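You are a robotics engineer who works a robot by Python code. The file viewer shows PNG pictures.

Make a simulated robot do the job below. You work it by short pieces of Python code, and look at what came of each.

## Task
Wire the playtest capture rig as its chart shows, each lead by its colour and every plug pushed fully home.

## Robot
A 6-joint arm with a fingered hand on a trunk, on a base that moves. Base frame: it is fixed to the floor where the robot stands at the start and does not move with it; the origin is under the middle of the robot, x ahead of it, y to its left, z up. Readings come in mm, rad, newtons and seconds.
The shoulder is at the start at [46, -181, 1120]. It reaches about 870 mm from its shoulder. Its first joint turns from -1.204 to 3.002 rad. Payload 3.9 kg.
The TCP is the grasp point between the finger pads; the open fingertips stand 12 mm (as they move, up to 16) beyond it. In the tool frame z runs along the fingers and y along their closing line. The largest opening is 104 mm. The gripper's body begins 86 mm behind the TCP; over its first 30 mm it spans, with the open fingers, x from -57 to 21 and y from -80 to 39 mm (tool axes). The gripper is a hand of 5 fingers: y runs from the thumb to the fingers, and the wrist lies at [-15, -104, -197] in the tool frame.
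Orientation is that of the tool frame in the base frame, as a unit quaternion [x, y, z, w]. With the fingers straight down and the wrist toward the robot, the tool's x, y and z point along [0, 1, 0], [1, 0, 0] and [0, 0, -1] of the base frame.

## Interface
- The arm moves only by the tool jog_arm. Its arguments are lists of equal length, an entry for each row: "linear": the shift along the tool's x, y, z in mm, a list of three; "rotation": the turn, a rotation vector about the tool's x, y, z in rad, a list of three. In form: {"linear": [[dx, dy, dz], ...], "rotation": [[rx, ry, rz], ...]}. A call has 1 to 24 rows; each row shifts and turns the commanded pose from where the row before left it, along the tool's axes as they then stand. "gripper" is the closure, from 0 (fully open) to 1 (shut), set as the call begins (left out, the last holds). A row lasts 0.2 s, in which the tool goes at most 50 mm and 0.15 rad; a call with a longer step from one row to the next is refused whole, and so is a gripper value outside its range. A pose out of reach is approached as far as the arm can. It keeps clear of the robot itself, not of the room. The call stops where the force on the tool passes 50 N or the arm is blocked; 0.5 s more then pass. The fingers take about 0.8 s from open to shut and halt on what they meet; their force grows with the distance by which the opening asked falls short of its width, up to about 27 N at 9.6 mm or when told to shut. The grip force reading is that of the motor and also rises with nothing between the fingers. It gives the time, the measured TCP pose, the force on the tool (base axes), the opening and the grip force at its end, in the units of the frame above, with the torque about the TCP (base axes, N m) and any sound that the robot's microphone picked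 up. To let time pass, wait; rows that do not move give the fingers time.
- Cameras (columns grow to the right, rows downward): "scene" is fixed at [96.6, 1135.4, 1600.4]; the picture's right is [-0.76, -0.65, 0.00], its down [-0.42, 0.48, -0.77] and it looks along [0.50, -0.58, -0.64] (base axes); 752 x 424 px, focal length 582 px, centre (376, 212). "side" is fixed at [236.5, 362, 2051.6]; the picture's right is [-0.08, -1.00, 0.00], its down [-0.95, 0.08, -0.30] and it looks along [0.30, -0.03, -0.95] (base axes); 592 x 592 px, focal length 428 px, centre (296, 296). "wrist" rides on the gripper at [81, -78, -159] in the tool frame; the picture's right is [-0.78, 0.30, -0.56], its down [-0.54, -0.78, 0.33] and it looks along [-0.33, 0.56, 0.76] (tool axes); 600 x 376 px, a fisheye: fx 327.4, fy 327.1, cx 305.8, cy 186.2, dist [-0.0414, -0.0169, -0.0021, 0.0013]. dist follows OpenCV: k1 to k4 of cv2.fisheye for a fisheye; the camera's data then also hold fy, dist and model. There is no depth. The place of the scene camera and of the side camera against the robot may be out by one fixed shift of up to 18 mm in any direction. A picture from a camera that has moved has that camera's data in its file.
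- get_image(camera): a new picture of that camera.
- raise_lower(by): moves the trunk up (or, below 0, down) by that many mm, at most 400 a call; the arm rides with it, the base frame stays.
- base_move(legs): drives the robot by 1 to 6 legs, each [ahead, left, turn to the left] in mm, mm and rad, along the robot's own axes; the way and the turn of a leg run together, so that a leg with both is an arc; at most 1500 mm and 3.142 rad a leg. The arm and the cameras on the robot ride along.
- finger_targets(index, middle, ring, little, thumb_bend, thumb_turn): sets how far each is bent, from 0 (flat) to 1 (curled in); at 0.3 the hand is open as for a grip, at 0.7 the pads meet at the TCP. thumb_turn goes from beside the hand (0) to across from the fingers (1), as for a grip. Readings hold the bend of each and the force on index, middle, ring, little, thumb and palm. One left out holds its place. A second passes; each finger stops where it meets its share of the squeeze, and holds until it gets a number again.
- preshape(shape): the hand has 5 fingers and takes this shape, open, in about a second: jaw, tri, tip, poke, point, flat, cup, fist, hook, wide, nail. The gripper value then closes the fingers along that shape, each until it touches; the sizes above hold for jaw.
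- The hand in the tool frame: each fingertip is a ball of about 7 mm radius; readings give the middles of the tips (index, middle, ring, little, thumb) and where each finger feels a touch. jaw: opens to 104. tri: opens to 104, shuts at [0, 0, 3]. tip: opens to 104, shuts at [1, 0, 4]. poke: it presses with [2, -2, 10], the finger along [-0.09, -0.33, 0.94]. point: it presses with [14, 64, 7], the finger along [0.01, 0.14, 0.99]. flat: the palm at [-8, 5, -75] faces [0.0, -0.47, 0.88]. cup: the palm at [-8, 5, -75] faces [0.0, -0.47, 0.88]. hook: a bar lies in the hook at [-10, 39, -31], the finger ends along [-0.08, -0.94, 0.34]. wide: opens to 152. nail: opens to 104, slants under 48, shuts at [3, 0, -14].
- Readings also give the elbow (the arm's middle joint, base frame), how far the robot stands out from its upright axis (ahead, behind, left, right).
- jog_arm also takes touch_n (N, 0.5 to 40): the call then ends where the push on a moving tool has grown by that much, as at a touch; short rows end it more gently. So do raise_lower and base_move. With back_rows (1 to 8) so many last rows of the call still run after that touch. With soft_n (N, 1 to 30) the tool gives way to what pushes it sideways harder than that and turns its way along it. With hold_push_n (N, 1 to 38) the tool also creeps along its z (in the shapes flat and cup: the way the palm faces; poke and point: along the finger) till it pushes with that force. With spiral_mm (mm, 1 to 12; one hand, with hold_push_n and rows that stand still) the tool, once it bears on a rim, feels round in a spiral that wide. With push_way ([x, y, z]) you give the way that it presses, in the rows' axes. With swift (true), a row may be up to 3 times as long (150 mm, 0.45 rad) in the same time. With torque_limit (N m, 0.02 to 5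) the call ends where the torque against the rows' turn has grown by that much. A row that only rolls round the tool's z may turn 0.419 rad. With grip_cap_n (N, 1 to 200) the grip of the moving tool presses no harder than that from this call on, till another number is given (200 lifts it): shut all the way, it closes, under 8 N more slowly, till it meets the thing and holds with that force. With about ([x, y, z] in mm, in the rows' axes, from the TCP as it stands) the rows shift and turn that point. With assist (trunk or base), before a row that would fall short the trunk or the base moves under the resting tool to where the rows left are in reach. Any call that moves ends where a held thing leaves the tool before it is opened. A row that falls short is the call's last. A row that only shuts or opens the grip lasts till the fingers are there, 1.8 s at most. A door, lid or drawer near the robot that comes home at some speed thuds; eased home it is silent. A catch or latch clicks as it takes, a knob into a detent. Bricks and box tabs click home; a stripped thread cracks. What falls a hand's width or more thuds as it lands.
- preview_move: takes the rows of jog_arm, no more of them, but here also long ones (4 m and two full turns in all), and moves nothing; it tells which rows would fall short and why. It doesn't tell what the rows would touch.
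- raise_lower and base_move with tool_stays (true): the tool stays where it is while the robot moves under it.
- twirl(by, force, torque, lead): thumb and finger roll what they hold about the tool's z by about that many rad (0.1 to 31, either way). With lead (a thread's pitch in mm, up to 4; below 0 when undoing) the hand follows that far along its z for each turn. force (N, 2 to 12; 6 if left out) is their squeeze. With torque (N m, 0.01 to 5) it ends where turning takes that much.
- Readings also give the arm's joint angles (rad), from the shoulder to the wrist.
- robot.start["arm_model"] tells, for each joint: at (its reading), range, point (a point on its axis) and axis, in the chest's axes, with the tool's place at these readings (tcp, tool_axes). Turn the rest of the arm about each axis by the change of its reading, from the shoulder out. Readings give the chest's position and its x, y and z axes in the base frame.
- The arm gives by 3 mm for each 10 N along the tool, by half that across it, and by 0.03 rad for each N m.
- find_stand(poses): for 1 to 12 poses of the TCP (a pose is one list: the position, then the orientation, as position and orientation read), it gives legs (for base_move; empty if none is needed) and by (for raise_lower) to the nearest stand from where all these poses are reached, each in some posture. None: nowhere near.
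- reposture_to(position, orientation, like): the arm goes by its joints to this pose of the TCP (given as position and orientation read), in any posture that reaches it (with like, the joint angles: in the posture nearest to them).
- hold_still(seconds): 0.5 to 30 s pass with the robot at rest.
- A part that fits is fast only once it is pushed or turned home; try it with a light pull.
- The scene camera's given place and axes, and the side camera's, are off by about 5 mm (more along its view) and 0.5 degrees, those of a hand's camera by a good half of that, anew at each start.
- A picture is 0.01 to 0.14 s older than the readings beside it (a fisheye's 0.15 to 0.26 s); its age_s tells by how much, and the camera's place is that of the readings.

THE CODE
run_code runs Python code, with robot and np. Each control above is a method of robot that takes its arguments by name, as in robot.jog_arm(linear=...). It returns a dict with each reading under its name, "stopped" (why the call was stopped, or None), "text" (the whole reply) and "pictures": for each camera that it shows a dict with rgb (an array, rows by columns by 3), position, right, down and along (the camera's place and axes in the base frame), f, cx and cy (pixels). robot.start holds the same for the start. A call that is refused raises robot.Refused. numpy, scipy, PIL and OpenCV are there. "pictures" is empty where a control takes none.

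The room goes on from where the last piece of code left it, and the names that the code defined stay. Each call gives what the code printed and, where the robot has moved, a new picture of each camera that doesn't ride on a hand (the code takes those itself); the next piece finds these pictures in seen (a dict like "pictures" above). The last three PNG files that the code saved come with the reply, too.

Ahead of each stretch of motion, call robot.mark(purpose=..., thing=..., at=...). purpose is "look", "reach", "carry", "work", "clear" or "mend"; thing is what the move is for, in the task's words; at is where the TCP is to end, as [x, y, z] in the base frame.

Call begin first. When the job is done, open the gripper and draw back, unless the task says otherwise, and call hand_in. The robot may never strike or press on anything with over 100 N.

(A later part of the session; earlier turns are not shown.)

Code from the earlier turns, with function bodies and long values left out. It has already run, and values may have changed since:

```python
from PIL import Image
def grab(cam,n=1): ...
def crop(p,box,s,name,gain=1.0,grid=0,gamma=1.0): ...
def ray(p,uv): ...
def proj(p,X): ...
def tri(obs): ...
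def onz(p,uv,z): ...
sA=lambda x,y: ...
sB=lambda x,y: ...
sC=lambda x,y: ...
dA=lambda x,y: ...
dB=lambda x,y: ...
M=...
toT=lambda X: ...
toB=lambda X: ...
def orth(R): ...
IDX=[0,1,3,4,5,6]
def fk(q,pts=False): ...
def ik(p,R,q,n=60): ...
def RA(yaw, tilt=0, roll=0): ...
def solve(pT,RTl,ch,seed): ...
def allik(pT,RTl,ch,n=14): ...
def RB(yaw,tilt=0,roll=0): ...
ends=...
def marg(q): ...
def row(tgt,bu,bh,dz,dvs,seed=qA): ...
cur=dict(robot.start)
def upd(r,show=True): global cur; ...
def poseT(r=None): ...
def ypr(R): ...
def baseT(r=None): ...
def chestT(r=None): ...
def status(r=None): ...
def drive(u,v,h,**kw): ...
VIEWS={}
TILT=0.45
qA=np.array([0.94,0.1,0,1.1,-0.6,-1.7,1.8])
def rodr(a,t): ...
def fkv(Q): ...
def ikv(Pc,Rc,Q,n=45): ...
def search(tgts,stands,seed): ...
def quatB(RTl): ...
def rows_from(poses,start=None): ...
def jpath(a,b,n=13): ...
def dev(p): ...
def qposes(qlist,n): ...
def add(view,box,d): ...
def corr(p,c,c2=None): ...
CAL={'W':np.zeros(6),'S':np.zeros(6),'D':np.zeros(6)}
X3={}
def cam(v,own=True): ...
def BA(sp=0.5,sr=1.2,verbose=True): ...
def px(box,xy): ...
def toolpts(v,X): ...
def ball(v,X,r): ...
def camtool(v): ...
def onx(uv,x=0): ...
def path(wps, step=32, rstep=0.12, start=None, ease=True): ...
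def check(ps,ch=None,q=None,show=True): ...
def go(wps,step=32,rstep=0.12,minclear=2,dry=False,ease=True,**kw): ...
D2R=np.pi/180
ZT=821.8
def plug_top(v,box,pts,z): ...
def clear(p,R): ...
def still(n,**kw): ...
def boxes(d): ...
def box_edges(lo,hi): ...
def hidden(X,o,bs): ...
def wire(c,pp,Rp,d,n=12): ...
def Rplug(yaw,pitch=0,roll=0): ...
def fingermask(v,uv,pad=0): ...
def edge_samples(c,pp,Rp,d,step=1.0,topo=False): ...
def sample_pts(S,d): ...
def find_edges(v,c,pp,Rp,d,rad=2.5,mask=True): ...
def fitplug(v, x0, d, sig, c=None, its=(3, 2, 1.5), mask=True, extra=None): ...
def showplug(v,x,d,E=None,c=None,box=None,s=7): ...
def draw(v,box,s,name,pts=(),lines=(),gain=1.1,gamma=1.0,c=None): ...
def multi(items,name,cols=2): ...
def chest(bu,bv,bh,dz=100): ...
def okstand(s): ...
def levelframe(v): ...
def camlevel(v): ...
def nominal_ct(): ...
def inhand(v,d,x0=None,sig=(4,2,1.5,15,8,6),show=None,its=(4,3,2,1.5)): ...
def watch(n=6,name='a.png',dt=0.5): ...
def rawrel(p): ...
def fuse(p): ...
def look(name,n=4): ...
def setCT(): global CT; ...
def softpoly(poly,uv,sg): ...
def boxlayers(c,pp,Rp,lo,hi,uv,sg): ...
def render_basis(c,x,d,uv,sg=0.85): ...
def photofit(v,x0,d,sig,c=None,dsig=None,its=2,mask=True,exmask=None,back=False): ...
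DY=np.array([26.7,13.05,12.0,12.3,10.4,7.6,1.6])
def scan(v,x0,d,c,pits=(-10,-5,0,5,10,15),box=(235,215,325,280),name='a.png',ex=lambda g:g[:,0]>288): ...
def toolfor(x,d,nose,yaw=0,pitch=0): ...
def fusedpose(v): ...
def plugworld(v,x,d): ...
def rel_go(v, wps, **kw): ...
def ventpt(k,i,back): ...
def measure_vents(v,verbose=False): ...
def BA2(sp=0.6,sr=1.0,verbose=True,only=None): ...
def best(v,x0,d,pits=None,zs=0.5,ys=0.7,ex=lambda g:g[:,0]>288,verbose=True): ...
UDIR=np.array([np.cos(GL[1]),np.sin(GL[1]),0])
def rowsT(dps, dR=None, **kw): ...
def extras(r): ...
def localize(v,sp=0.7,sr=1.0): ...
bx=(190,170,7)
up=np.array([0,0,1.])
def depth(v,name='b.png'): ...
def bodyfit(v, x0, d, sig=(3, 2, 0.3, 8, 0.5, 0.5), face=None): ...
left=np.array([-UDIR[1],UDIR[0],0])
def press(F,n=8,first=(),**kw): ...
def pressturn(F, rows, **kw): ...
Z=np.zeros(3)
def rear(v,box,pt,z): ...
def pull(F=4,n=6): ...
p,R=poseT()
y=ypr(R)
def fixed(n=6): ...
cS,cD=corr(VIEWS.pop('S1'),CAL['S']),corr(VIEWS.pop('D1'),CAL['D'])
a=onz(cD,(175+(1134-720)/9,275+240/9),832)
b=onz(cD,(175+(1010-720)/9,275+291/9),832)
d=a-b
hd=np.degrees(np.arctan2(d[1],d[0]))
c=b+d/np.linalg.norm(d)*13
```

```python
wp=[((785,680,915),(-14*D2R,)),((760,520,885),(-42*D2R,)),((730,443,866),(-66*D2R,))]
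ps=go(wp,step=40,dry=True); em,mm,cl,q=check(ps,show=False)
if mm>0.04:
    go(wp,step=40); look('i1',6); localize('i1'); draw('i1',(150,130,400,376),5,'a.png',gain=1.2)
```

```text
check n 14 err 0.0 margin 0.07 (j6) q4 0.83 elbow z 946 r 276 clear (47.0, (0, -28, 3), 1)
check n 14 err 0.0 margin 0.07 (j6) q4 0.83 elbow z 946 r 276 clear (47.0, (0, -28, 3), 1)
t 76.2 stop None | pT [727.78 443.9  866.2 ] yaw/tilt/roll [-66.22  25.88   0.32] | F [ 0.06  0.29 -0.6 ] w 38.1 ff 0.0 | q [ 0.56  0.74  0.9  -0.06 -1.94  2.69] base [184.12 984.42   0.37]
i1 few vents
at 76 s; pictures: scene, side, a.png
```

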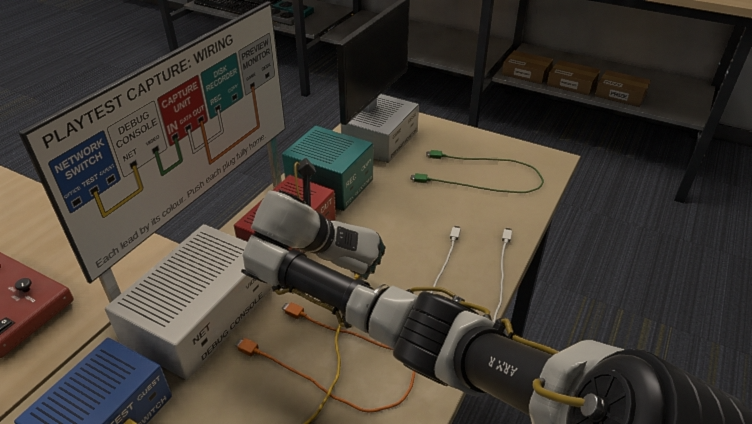

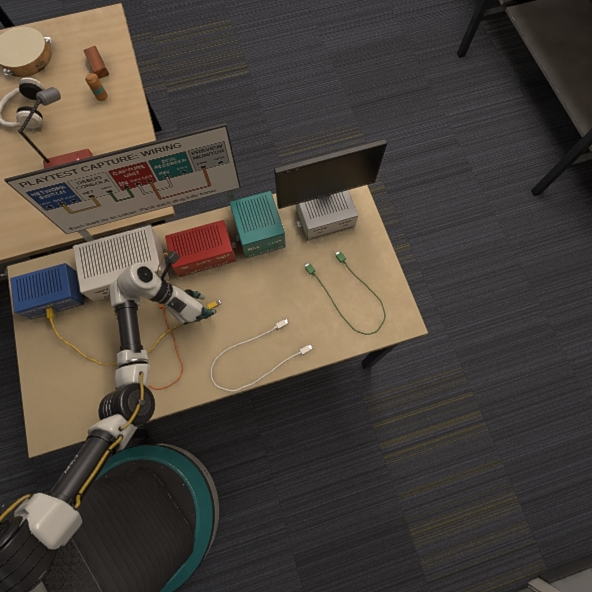

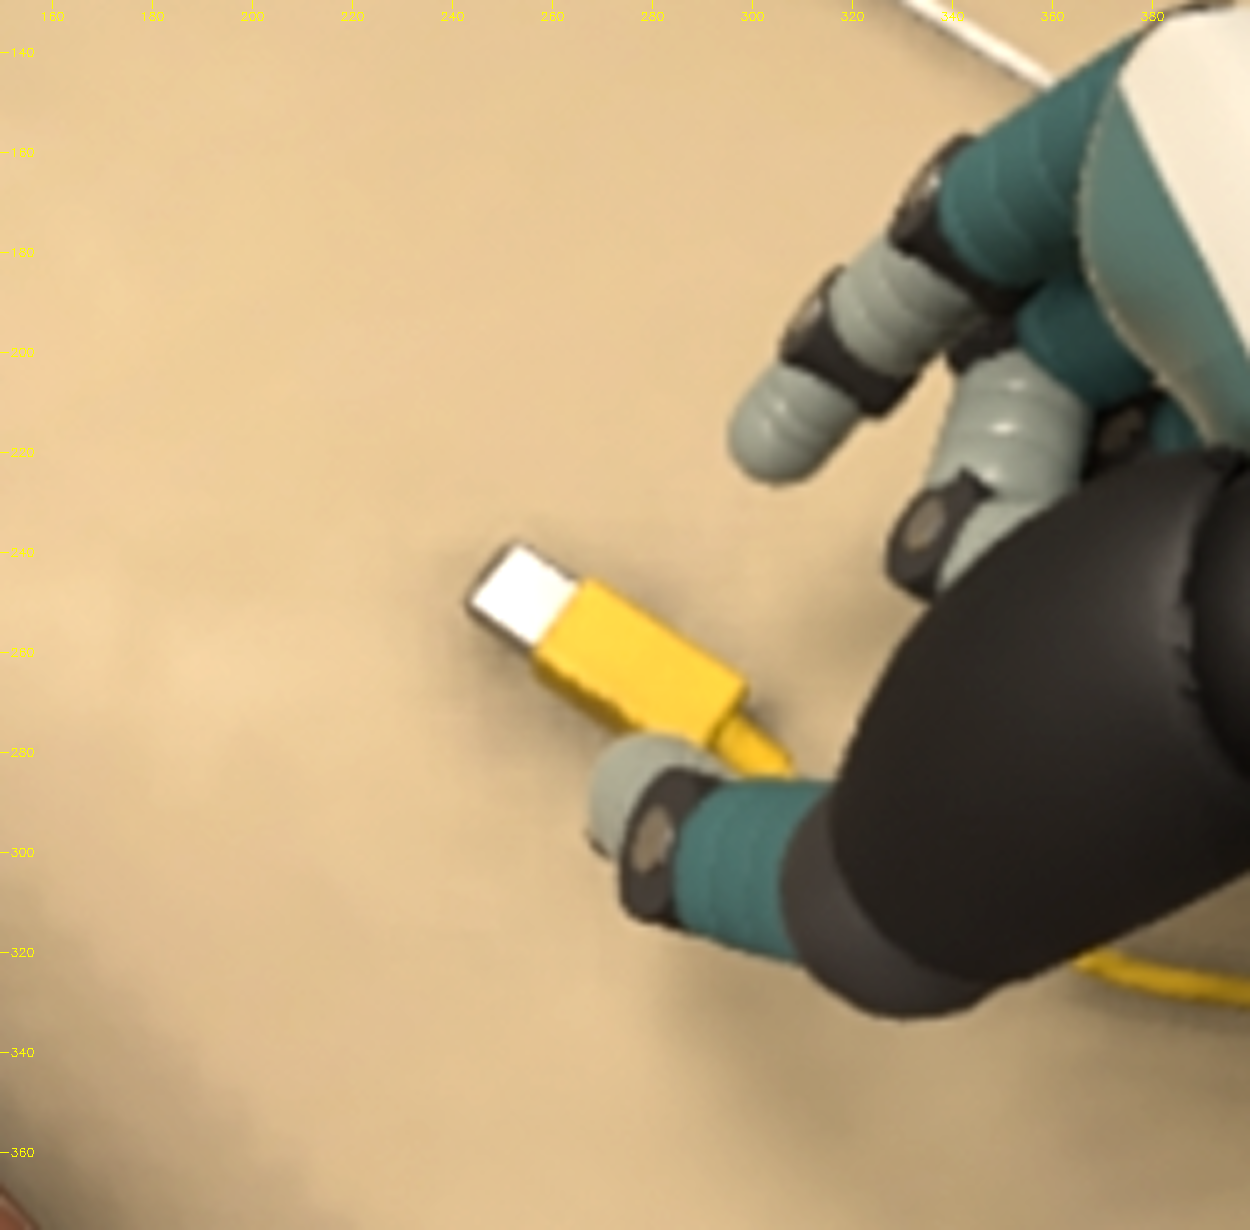

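```python
def ontable(v,box,nose,tail,d,pits=(0,),ex=None,rollsig=4):
    c=cam(v); a=onz(c,px(box,nose),ZT+d[2]/2+d[5]/2); b=onz(c,px(box,tail),ZT+d[2]); hd=np.degrees(np.arctan2(*(a-b)[[1,0]])); u=(a-b)/np.linalg.norm(a-b); m=(a+b)/2-u*d[3]/2; out=[]
    for p in pits:
        z=ZT+d[2]/2*np.cos(p*D2R)+d[0]/2*abs(np.sin(p*D2R)); x0=np.array([m[0],m[1],z,hd,p,0])
        x0=fitplug(v,x0,d,np.array([5,5,.2,10,.1,1]),c=c)[0]
        x,sd,dd,cst=photofit(v,x0,d,np.array([5,5,.2,10,.1,rollsig]),c=c,exmask=ex); out.append((cst,x)); print(p,x,round(cst,4))
    return min(out,key=lambda o:o[0])[1]
x=ontable('i1',(150,130,5),(492,570),(730,715),DY,pits=(4,0,-4,-8,-12,-16))
multi([showplug('i1',x,DY,c=cam('i1'))],'a.png',1)
```

```text
4 [734.45 435.83 828.74 -79.82   3.98  -1.97] 0.0913
0 [734.12 435.53 827.85 -80.92   0.    -2.48] 0.0887
-4 [734.41 435.63 828.81 -82.16  -3.97  -2.49] 0.0973
-8 [734.52 437.3  829.64 -83.64  -8.03  -1.97] 0.1217
-12 [734.79 437.24 830.59 -84.89 -11.97  -2.58] 0.1121
-16 [735.08 436.87 831.34 -86.24 -15.96  -3.02] 0.1177
at 76 s; pictures: a.png
```

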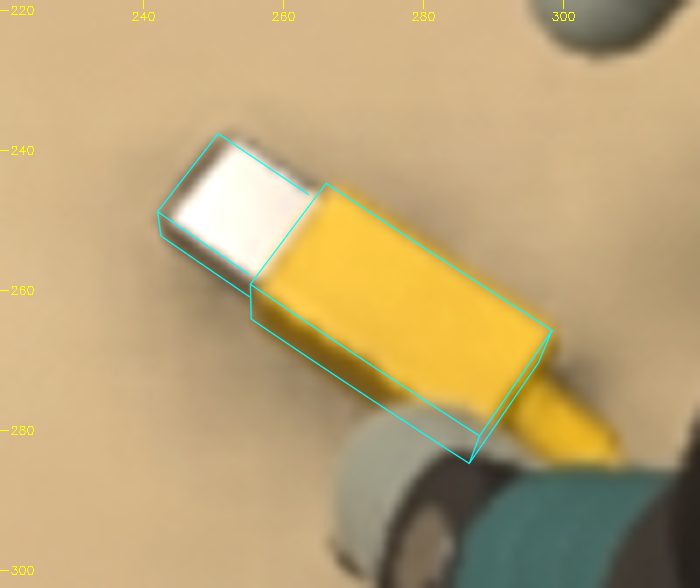

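```python
def grasp(v,x,yaw,back=4.5,right=2.5,cap=13,tilt=TILT,name='a.png'):
    a=np.array([np.cos(yaw*D2R),np.sin(yaw*D2R),0]); n=np.array([-a[1],a[0],0]); p=np.array([x[0],x[1],0])-back*a-right*n
    rel_go(v,[(p+[0,0,ZT+28],(yaw*D2R,tilt,0)),(p+[0,0,ZT+17.5],(yaw*D2R,tilt,0))],step=13)
    rowsT([-1.8*up]*7+[0.6*up],touch_n=2,back_rows=1)
    look(v+'d'); still(3,gripper=1.0,grip_cap_n=cap); look(v+'g',6)
    multi([(v+'d',(225,195,345,305),6,{}),(v+'g',(225,195,345,305),6,{})],name)
grasp('i1',x,-69)
```

```text
check n 4 err 0.0 margin 0.12 (j6) q4 0.62 elbow z 1035 r 443 clear (57.2, (-15, -104, -197), 1)
t 78.1 stop None | pT [729.89 437.19 839.4 ] yaw/tilt/roll [-68.98  25.59  -0.26] | F [ 0.54 -0.32 -0.4 ] w 38.1 ff 0.1 | q [ 0.66  0.7   0.68 -0.12 -1.83  2.71] base [184.12 984.42   0.37]
t 81.0 stop stopped in row 8: the held thing left the tool; the commanded pose is now the measured one | pT [729.75 437.94 833.  ] yaw/tilt/roll [-68.95  25.64  -0.11] | F [-0.75 -0.14  1.1 ] w 36.7 ff 0.0 | q [ 0.67  0.69  0.64 -0.13 -1.8   2.72] base [184.12 984.42   0.37]
[-0.9, 24.8, 3.7] [-0.1, -27.4, 3.3] [0.0, 0.0, 0.0, 0.1, 0.7, 0.0] torque [-0.02  0.    0.05] ['touch: [-, -, -, -, [-6.7, -28.5, 11.5]]', 'a touch in row 7; it went on from row 8', 'stopped in row 8: the held thing left the tool; the commanded pose is now the measured one']
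t 82.5 stop None | pT [729.71 437.75 832.8 ] yaw/tilt/roll [-68.98  25.59  -0.26] | F [-0.7   0.56  1.1 ] w 12.7 ff 5.6 | q [ 0.67  0.69  0.64 -0.13 -1.8   2.72] base [184.14 984.51   0.37]
[8.0, 0.1, 0.0, 0.0, 9.2, 0.1] [0.9, 8.0, 3.8] [-0.2, -17.2, 2.9] ['touch: [[0.8, 4.4, 3.9], -, -, -, [-0.7, -12.0, 3.3]]']
at 82 s; pictures: scene, side, a.png
```

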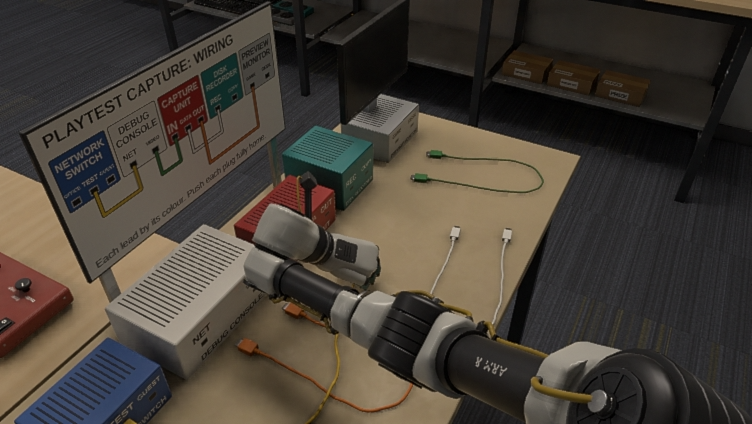

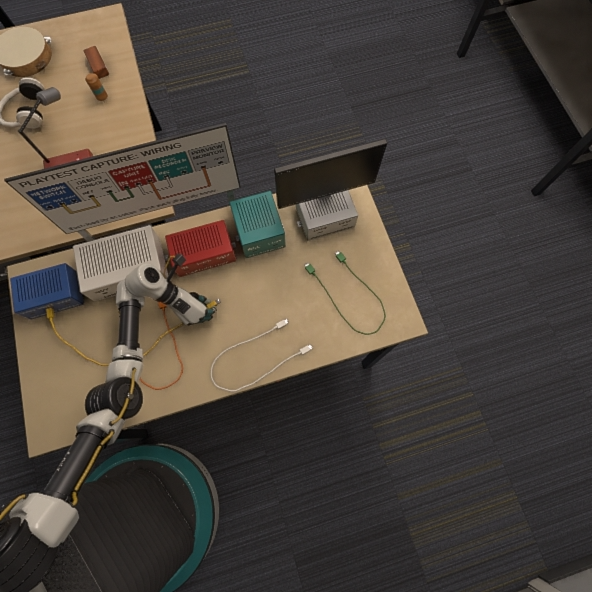

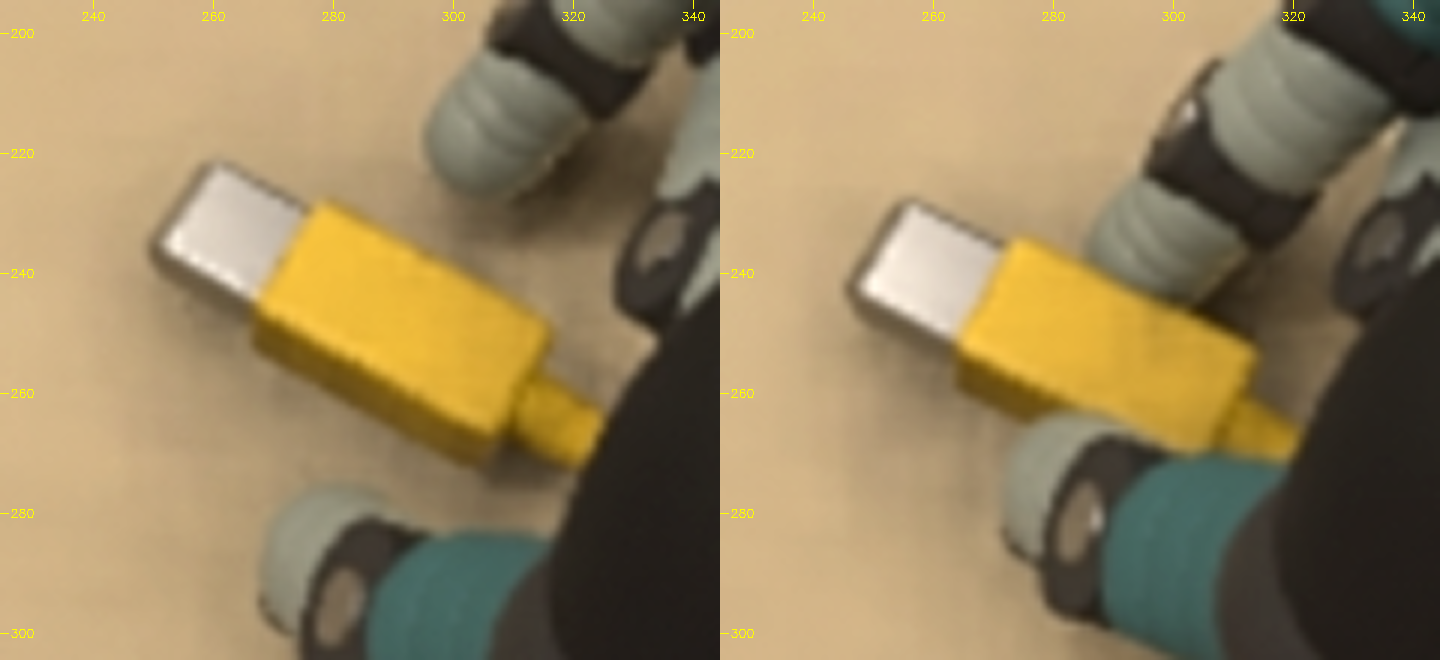

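```python
xg=best('i1g',(4,4,-5,-7,0,0),DY,pits=(-3,0,3),ex=None)
N=X3['NET']; wp=[((732,445,865),(-60*D2R,)),((742,560,950),(-15*D2R,)),((745,700,990),(10*D2R,)),((745,752,945),(8*D2R,)),((768,719,867),(3*D2R,TILT-0.08))]
ps=go(wp,step=35,rstep=0.1,dry=True); em,mm,cl,q=check(ps,show=False)
```

```text
-3 [ 4.41  5.34 -4.86 -8.05 -3.   -1.54] 0.1306 world [742.59 411.06 826.1 ] [-76.99  -3.13  -1.84]
0 [ 4.38  5.25 -5.11 -6.9  -0.   -1.34] 0.1298 world [743.02 411.14 827.19] [-75.82  -0.14  -1.64]
3 [ 4.45  5.13 -5.37 -5.73  2.99 -1.41] 0.1361 world [743.43 411.21 828.26] [-74.64   2.85  -1.7 ]
check n 21 err 0.0 margin 0.01 (j6) q4 0.71 elbow z 924 r 299 clear (63.3, (-15, -104, -197), 1)
at 82 s; pictures: none, as the robot has not moved
```

```python
wp=[((734,447,862),(-57*D2R,)),((752,560,935),(-5*D2R,)),((757,690,975),(18*D2R,)),((755,752,935),(12*D2R,)),((768,719,867),(3*D2R,TILT-0.08))]
ps=go(wp,step=35,rstep=0.1,dry=True); em,mm,cl,q=check(ps,show=False)
robot.mark(purpose='carry',thing='second yellow plug to DEBUG CONSOLE NET',at=toB(wp[-1][0]).tolist())
if mm>0.05:
    go(wp,step=35,rstep=0.1); look('i2',8); localize('i2'); print(cur['fingertips'])
    draw('i2',(100,120,340,330),5,'b.png',[X3['NET']],gain=1.2); crop(VIEWS['i2'],(235,215,325,285),12,'a.png',1.2,10)
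```

```text
check n 22 err 0.0 margin 0.12 (j6) q4 0.69 elbow z 925 r 302 clear (60.3, (-15, -104, -197), 1)
check n 22 err 0.0 margin 0.12 (j6) q4 0.69 elbow z 925 r 302 clear (60.3, (-15, -104, -197), 1)
t 88.1 stop None | pT [767.63 719.67 866.6 ] yaw/tilt/roll [ 3.02 21.25 -0.2 ] | F [-0.51  0.01 -0.2 ] w 11.0 ff 5.9 | q [ 0.27  0.31  1.71 -0.42 -1.77  1.83] base [184.12 984.42   0.37]
['touch: [[1.3, 5.2, 4.0], -, -, -, [-0.5, -10.2, 2.4]]']
i2 35 vents rms 0.13 [-0.31  1.07 -0.69 -1.02 -0.62 -0.01] tcp [767.31 721.24 866.87] cam [ 779.6   799.67 1044.64]
[[1.2, 9.2, 4.4], [-8.1, -1.9, -59.5], [-25.2, -5.6, -64.8], [-36.8, -6.0, -70.6], [0.8, -15.4, 3.0]]
at 88 s; pictures: scene, side, b.png, a.png
```

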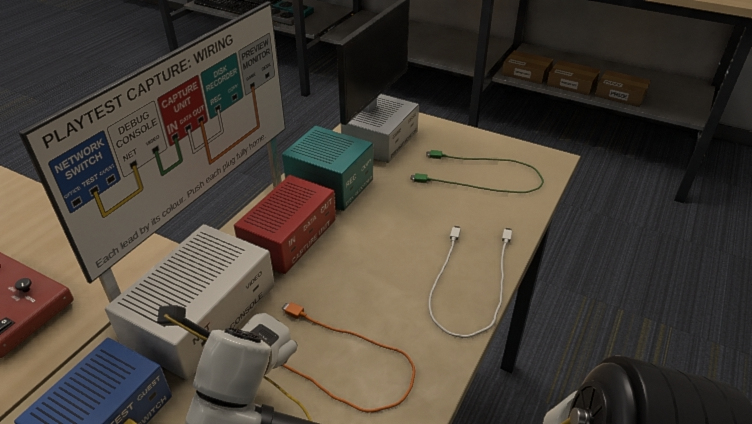

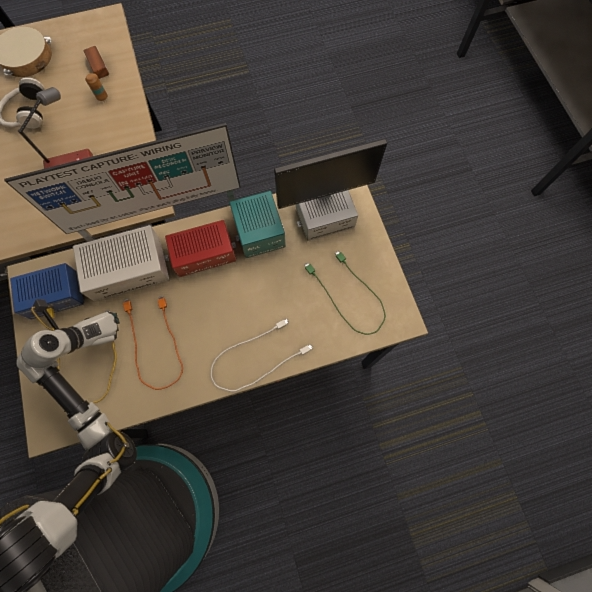

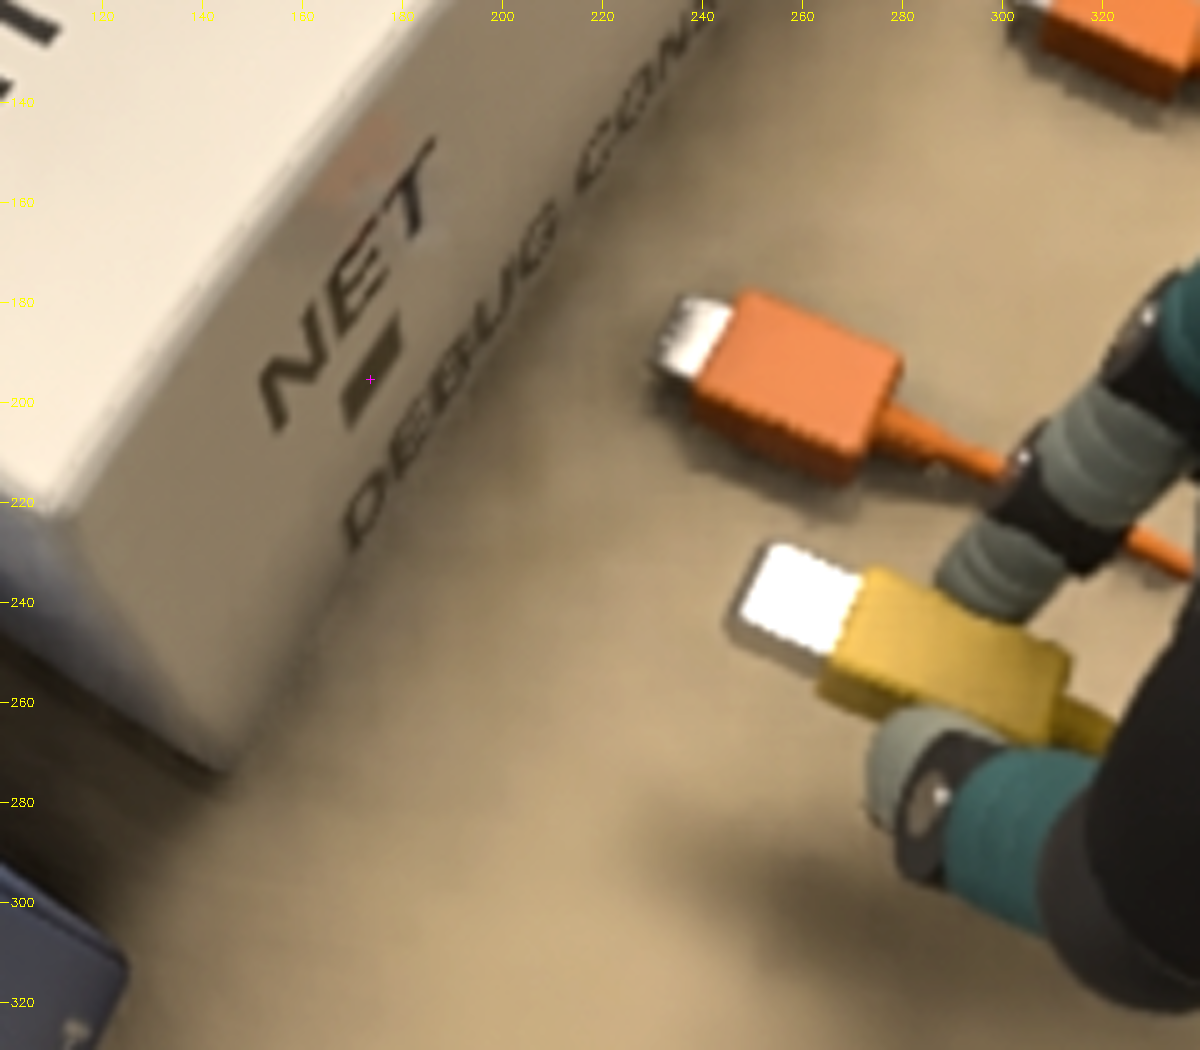

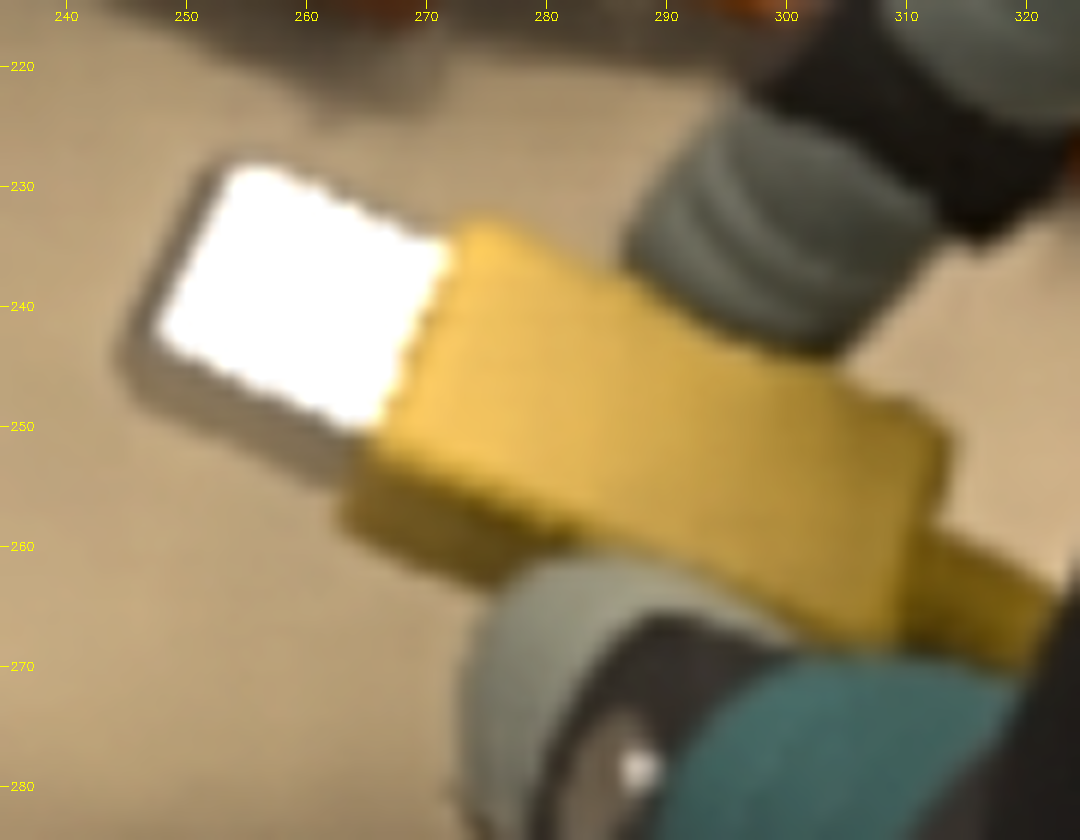

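```python
print(cur['finger forces'])
add('i2',(100,120,5),dict(NET=(372,370))); BA2(verbose=False); print(X3['NET'],X3['TEST'],CAL['W'])
x=best('i2',(4.6,4.0,-5.2,-1,9,2),DY,zs=0.3)
```

```text
[4.4, 0.1, 0.0, 0.0, 4.4, 0.0]
[851.74 721.65 862.46] [852.63 881.55 862.17] [ 1.87 -0.97 -0.28  2.38  5.04  9.16]
3.0 [ 4.65  4.02 -4.89 -3.48  3.01  5.25] 0.0903 world [796.75 724.92 860.82] [-0.38 -1.5   4.86]
6.0 [ 4.85  3.99 -5.02 -2.41  6.    4.88] 0.0834 world [796.93 725.38 862.01] [0.69 1.49 4.58]
9.0 [ 4.98  4.2  -4.99 -1.7   9.    5.49] 0.0869 world [796.98 725.91 863.37] [1.41 4.48 5.24]
12.0 [ 5.14  4.25 -5.07 -0.7  12.    5.67] 0.0849 world [796.98 726.42 864.61] [2.42 7.47 5.5 ]
15.0 [ 5.37  4.27 -5.17  0.31 14.99  5.51] 0.1005 world [796.96 726.88 865.81] [ 3.42 10.46  5.42]
at 88 s; pictures: none, as the robot has not moved
```

```python
xh=np.array([4.9,4.1,-5.0,-2,8,5]); T=X3['NET'].copy(); T[2]=862.5
rel_go('i2',[toolfor(xh,DY,T-9*UDIR,yaw=-1)],step=12,rstep=0.05,gripper=1.0,grip_cap_n=13.5)
extras(cur); look('i3',8); localize('i3'); crop(VIEWS['i3'],(200,190,340,300),8,'a.png',1.2,10)
```

```text
check n 5 err 0.0 margin 0.25 (j6) q4 1.39 elbow z 931 r 316 clear (24.8, (0, 28, 4), 1)
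t 89.5 stop None | pT [814.35 716.58 867.9 ] yaw/tilt/roll [ 0.99 17.67 -4.54] | F [0.55 0.19 0.4 ] w 11.0 ff 6.4 | q [ 0.47  0.27  1.41 -0.54 -1.72  1.79] base [184.12 984.42   0.37]
['touch: [[0.3, 4.7, 4.6], -, -, -, [-0.5, -10.4, 4.0]]']
[1.2, 9.2, 4.4] [0.8, -15.4, 3.0] [4.4, 0.0, 0.0, 0.1, 4.3, 0.0] torque [ 0.02  0.02 -0.01] ['touch: [[0.3, 4.7, 4.6], -, -, -, [-0.5, -10.4, 4.0]]']
i3 36 vents rms 0.11 [ 1.11  1.31  0.49  0.18  0.49 -1.16] tcp [812.81 717.78 867.38] cam [ 839.14  809.05 1037.82]
at 90 s; pictures: scene, side, a.png
```

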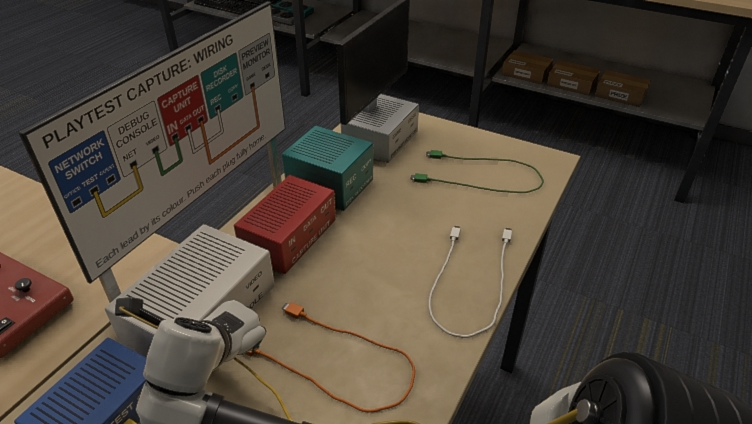

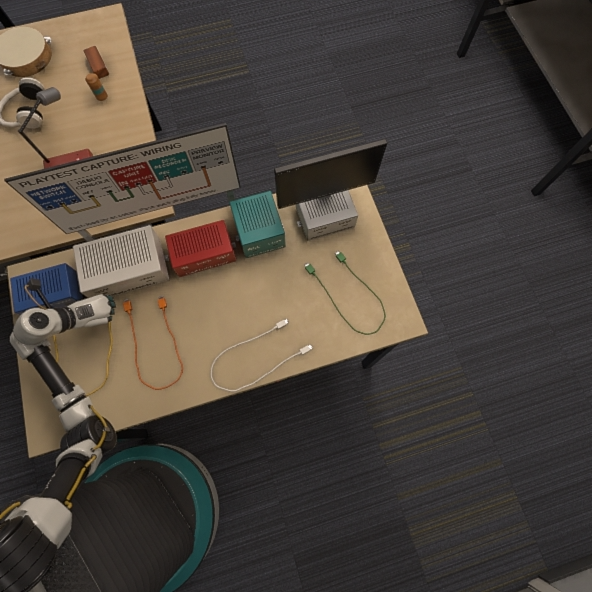

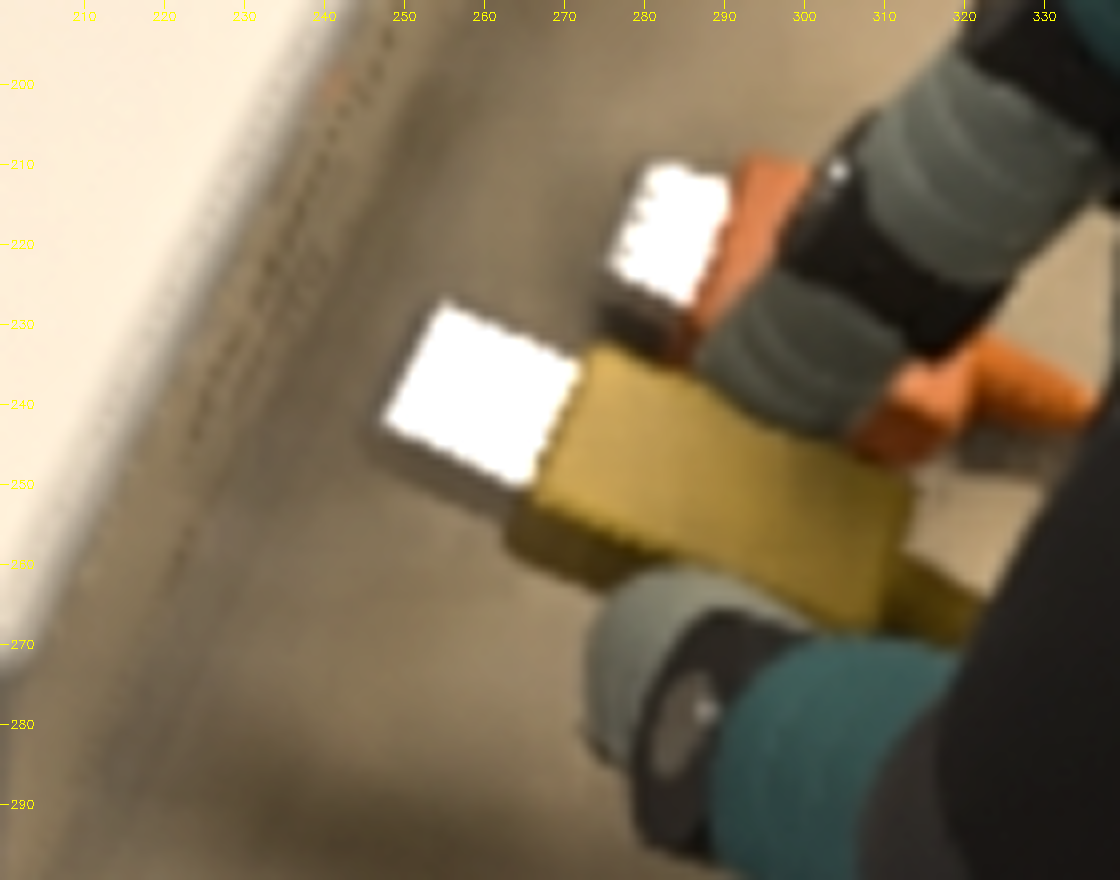

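```python
still(4,gripper=0.95,grip_cap_n=13.5)
```

```text
t 90.5 stop None | pT [814.13 716.53 867.7 ] yaw/tilt/roll [ 1.   17.8  -4.44] | F [-0.3  -0.45  0.3 ] w 11.0 ff 6.9 | q [ 0.47  0.27  1.41 -0.54 -1.72  1.79] base [184.12 984.42   0.37]
[4.4, 0.0, 0.1, 0.0, 4.4, 0.1] [1.2, 9.2, 4.4] [0.8, -15.4, 3.0] ['touch: [[0.8, 5.9, 3.5], -, -, -, [1.3, -10.0, 3.5]]']
at 91 s; pictures: scene, side
```

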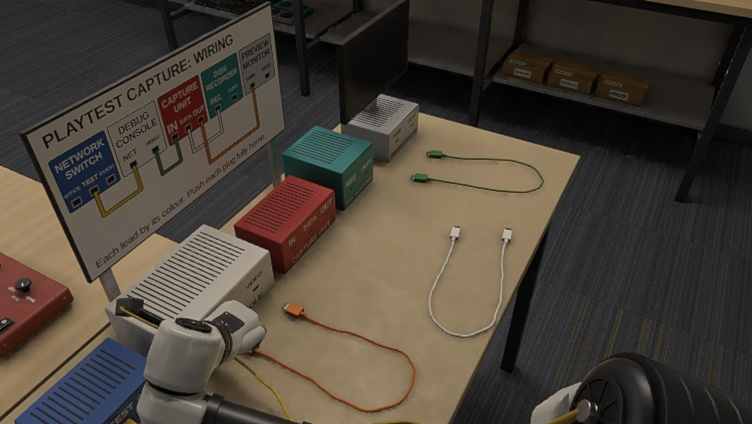

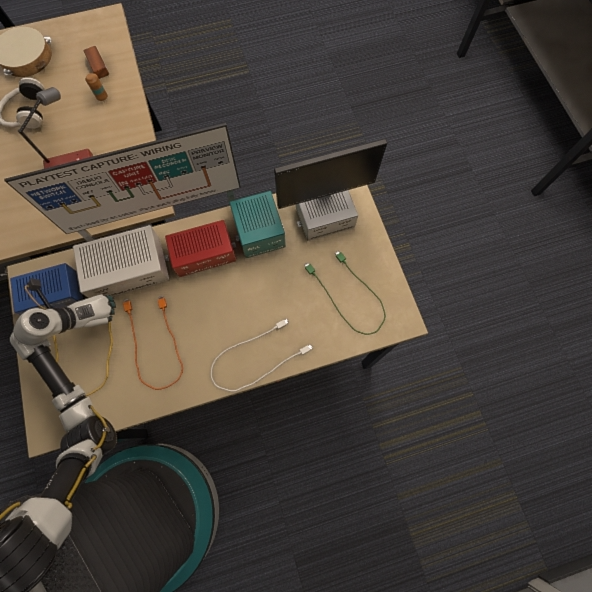

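```python
x=best('i3',xh,DY,zs=0.3,pits=(4,8,12),ex=lambda g:(g[:,0]>288)|((g[:,0]>270)&(g[:,1]<232+0.4*(g[:,0]-272))))
xh=np.array([4.9,4.1,-5.0,-2,8,5]); print(plugworld('i3',xh,DY),T)
robot.mark(purpose='work',thing='yellow plug into DEBUG CONSOLE NET',at=toB(toolfor(xh,DY,T+12*UDIR)[0]).tolist())
rel_go('i3',[toolfor(xh,DY,T-3*UDIR,yaw=-1)],step=3)
rowsT([1.5*UDIR]*11,touch_n=3.5)
depth('i4')
```

```text
4 [ 4.64  3.89 -4.77 -3.44  4.    4.27] 0.0879 world [842.21 720.13 859.96] [-2.65 -3.91 -0.76]
8 [ 4.82  4.05 -4.79 -2.24  8.    4.65] 0.0856 world [842.47 720.97 861.64] [-1.12 -0.04 -0.2 ]
12 [ 5.07  4.28 -4.83 -1.27 11.99  5.32] 0.0967 world [842.65 721.77 863.28] [0.17 3.86 0.59]
(array([842.52, 721.11, 861.4 ]), array([-0.88, -0.06,  0.18])) [851.74 721.65 862.5 ]
check n 4 err 0.0 margin 0.30 (j6) q4 1.36 elbow z 952 r 334 clear (18.0, (0, 28, 4), 1)
t 91.6 stop None | pT [819.73 717.76 867.9 ] yaw/tilt/roll [ 1.   17.8  -4.44] | F [-0.36  0.69 -0.6 ] w 11.0 ff 6.2 | q [ 0.48  0.27  1.39 -0.54 -1.72  1.79] base [184.12 984.42   0.37]
['touch: [[1.0, 4.6, 3.5], -, -, -, [0.1, -10.7, 2.6]]']
t 93.5 stop stopped in row 7: the force on the tool changed by as much as was asked; the commanded pose now lies on the row's line, as far along as the tool got | pT [825.38 717.85 870.3 ] yaw/tilt/roll [ 0.99 17.67 -4.54] | F [-2.68 -1.46 -0.2 ] w 10.9 ff 11.4 | q [ 0.51  0.27  1.35 -0.54 -1.7   1.79] base [184.12 984.42   0.37]
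[2.4, 8.3, 4.4] [0.9, -14.8, 2.1] [10.0, 0.0, 0.0, 0.0, 9.6, 0.1] torque [-0.01  0.   -0.01] ['touch: [[2.2, 4.8, 4.0], -, -, -, [1.2, -10.0, 3.1]]', "stopped in row 7: the force on the tool changed by as much as was asked; the commanded pose now lies on the row's line, as far along as the tool got"]
i4 36 vents rms 0.12 [-1.04  0.39  0.53 -0.42  0.08 -0.27] tcp [826.3  718.56 868.84] cam [ 852.48  809.73 1039.35]
at 93 s; pictures: scene, side, b.png
```

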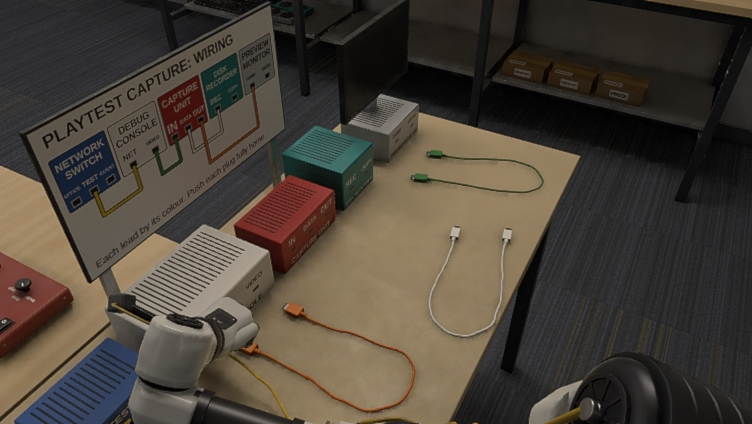

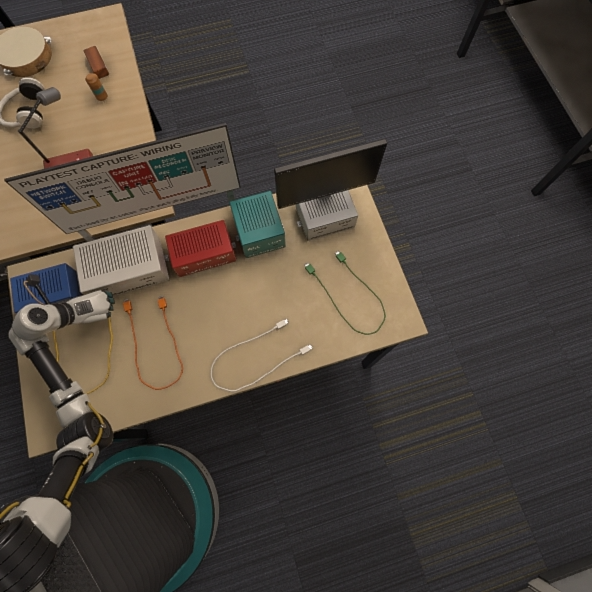

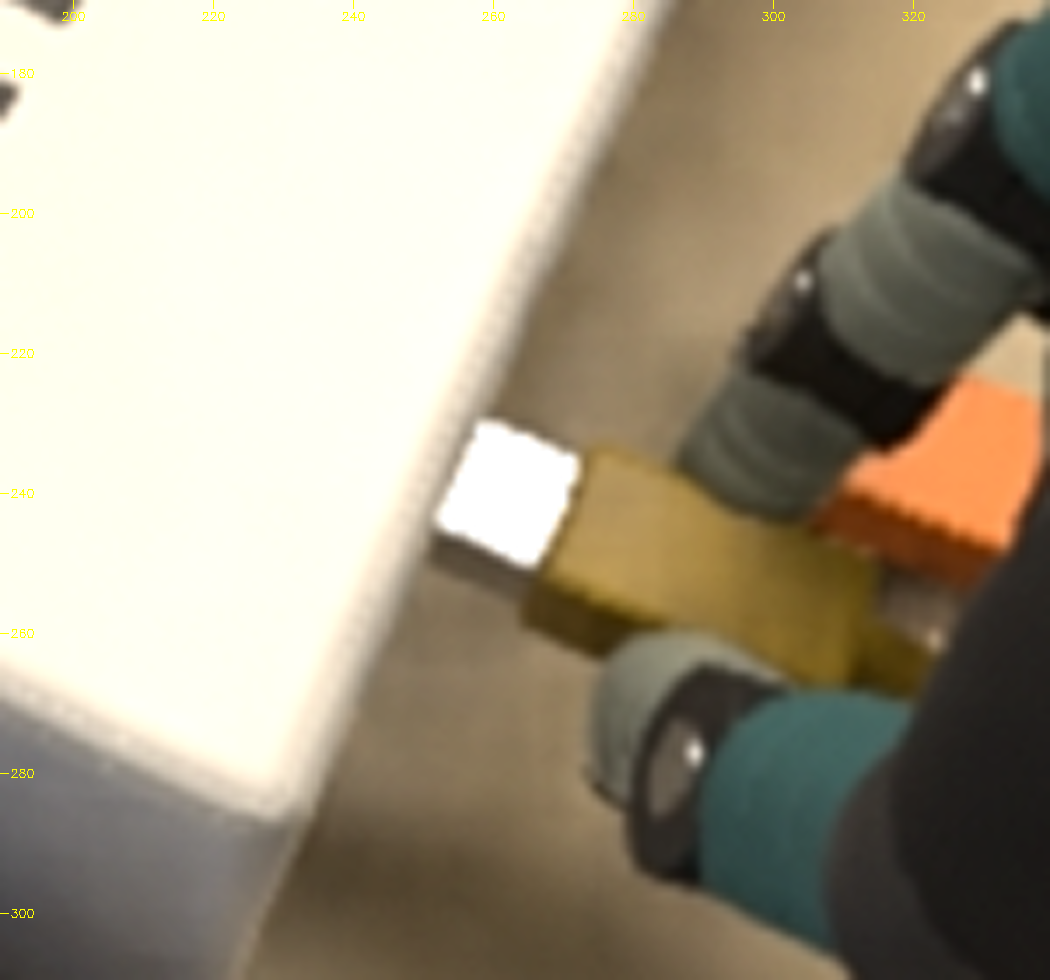

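```python
pressturn(15,[(Z,Z)]*2+[(-0.1*left,-1.2*D2R*up)]*6+[(Z,Z)]*6,gripper=1.0,grip_cap_n=20)
depth('i5')
```

```text
t 98.0 stop None | pT [837.51 718.56 868.5 ] yaw/tilt/roll [-6.12 17.27 -4.67] | F [-13.61   3.29   0.3 ] w 8.0 ff 20.1 | q [ 0.61  0.25  1.18 -0.58 -1.72  1.9 ] base [184.02 984.44   0.37]
[0.4, 8.6, 3.6] [-1.3, -13.4, 2.4] [18.1, 0.0, 0.0, 0.1, 20.7, 0.0] torque [0.05 0.08 0.06] ['mean force: [-11.43, -0.59, 0.49]', 'touch: [[0.3, 4.1, 3.9], -, -, -, [-1.2, -9.8, 3.6]]', 'heard: snap']
i5 37 vents rms 0.13 [ 0.32  0.14 -0.7   0.17  0.2   0.59] tcp [836.88 718.63 868.76] cam [ 875.51  806.31 1038.74]
at 98 s; pictures: scene, side, b.png
```

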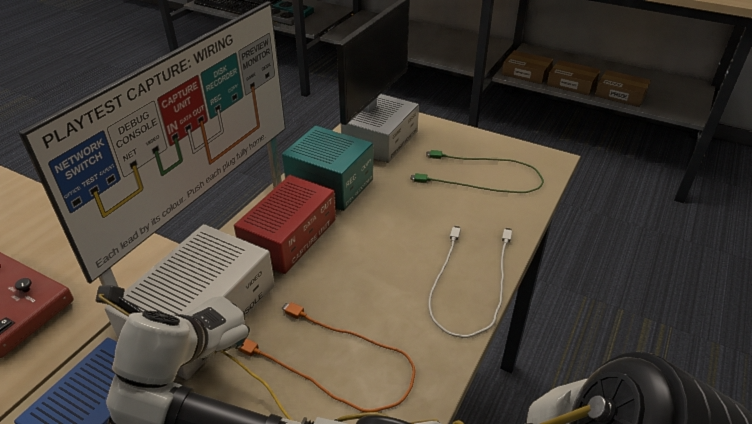

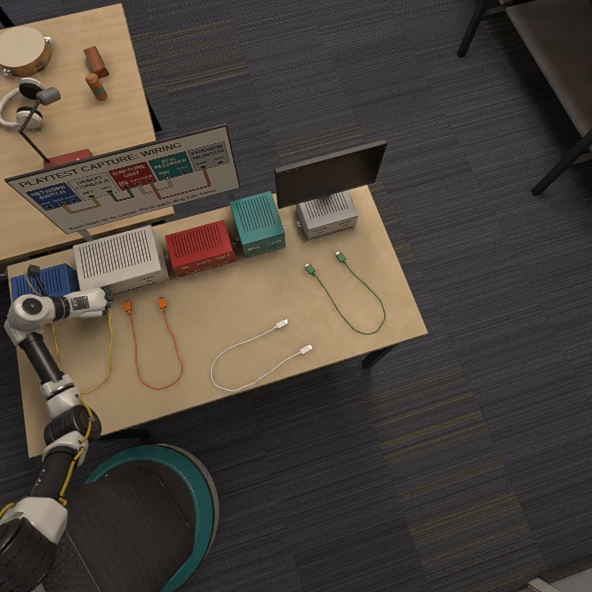

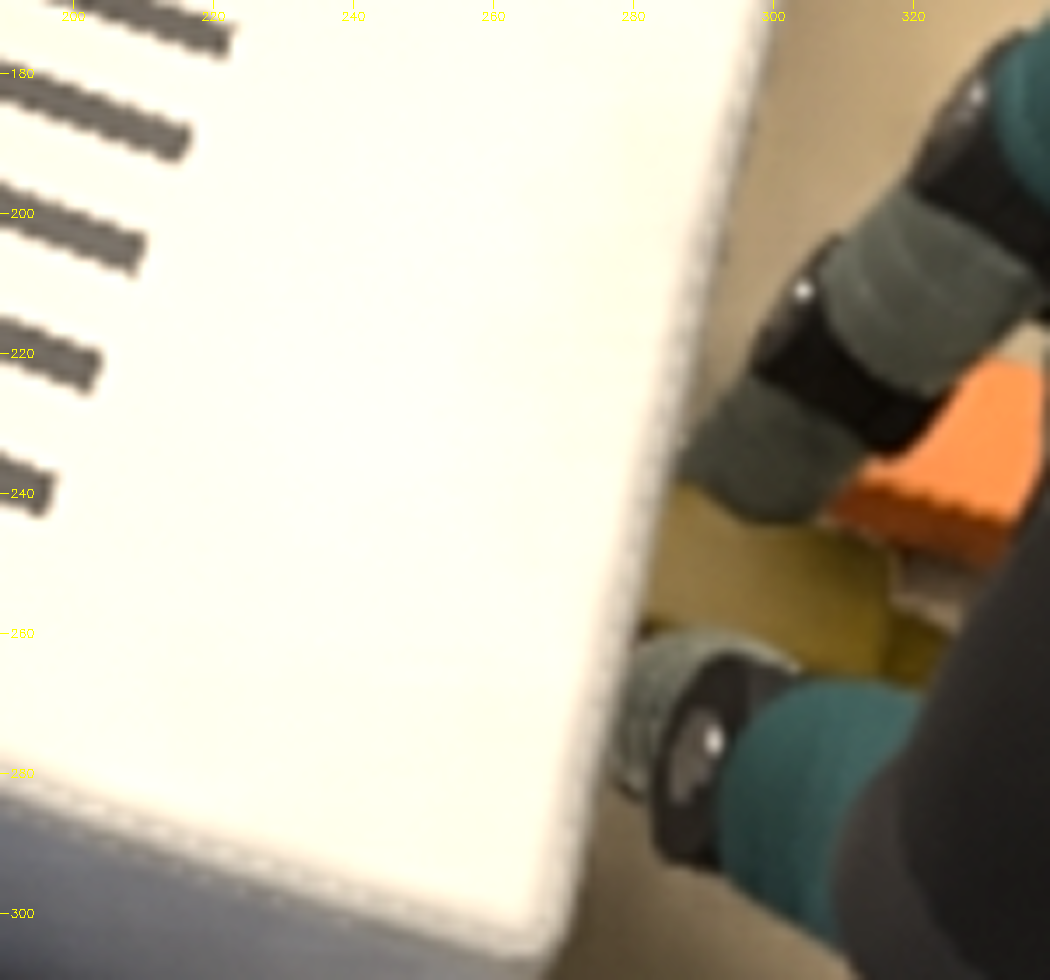

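```python
def finish(tag,thing,exit_,rr=868.7,opening=0.68):
    robot.mark(purpose='work',thing='light pull on the '+thing,at=cur['position'])
    p0=poseT()[0]; pull(4,7); F=toT(cur['wrist_force']); p1=poseT()[0]; print('pull force',F,'went back',p0-p1)
    if F[0]<2.5 or p0[0]-p1[0]>8.5: print('NOT HELD?'); return False
    robot.mark(purpose='clear',thing=thing,at=toB(exit_[-1][0]).tolist())
    still(1,gripper=opening); p,R=poseT()
    go([(p+[-5,0,24],tuple(ypr(R)))]+exit_,step=26,minclear=0)
    look(tag); localize(tag); return True
finish('j0','yellow plug in NET',[((775,690,935),(-8*D2R,TILT,0))])
draw('j0',(100,170,330,376),5,'a.png',gain=1.2)
cS,cD=fixed()
WP={}
for k,(a,b) in ends.items():
    a=onz(cD,a,ZT+8);b=onz(cD,b,ZT+8); d=(a-b)/np.linalg.norm(a-b); WP[k]=(tri([(cS,M[k][0]),(cD,M[k][1])])[0],np.degrees(np.arctan2(d[1],d[0]))); print(k,WP[k])
```

```text
t 99.5 stop None | pT [832.63 719.63 868.3 ] yaw/tilt/roll [-5.79 17.85 -4.64] | F [ 4.83  2.42 -2.  ] w 8.5 ff 19.7 | q [ 0.57  0.25  1.24 -0.58 -1.74  1.89] base [184.14 984.51   0.37]
[0.2, 8.2, 4.4] [3.0, -14.9, 3.2] [17.3, 0.0, 0.1, 0.0, 20.2, 0.0] torque [-0.03 -0.03  0.13] ['mean force: [0.38, 1.95, -0.85]', 'touch: [[1.2, 3.3, 3.4], -, -, -, [2.8, -11.2, 2.5]]']
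pull force [ 4.83  2.42 -2.  ] went back [ 4.88 -1.07  0.2 ]
t 101.9 stop None | pT [833.11 719.94 868.1 ] yaw/tilt/roll [-5.64 17.85 -4.43] | F [ 1.12 -0.04 -0.3 ] w 34.3 ff 0.1 | q [ 0.58  0.25  1.23 -0.58 -1.73  1.89] base [184.14 984.51   0.37]
[0.0, 0.1, 0.1, 0.1, 0.0, 0.0] [1.0, 23.4, 3.9] [1.4, -24.3, 2.8] []
check n 5 err 0.0 margin 0.07 (j6) q4 1.25 elbow z 951 r 348 clear (5.0, (0, -28, 3), 1)
t 103.5 stop None | pT [773.49 689.92 936.3 ] yaw/tilt/roll [-8.3  25.77 -0.7 ] | F [0.43 0.11 0.3 ] w 33.9 ff 0.1 | q [ 0.38  0.39  1.74 -0.44 -1.95  1.92] base [184.12 984.42   0.37]
j0 44 vents rms 0.09 [ 0.25 -0.12  0.58 -0.47  0.26  0.52] tcp [772.99 689.58 936.43] cam [ 787.04  767.36 1114.82]
o1 (array([807.84, 676.51, 829.56]), np.float64(0.20624306392364353))
o2 (array([785.29, 576.33, 831.57]), np.float64(-0.44191613267257124))
y1 (array([818.18, 267.5 , 831.27]), np.float64(-72.45368440033623))
y2 (array([732.22, 212.08, 832.85]), np.float64(-71.06682589424675))
w1 (array([617.41, 257.03, 827.91]), np.float64(-80.4545503975036))
w2 (array([524.13, 213.54, 827.78]), np.float64(-80.16753934795108))
g1 (array([755.53, 122.74, 830.48]), np.float64(16.602569614497572))
g2 (array([765.11,  20.8 , 830.91]), np.float64(16.371281517120202))
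at 103 s; pictures: scene, side, a.png
```

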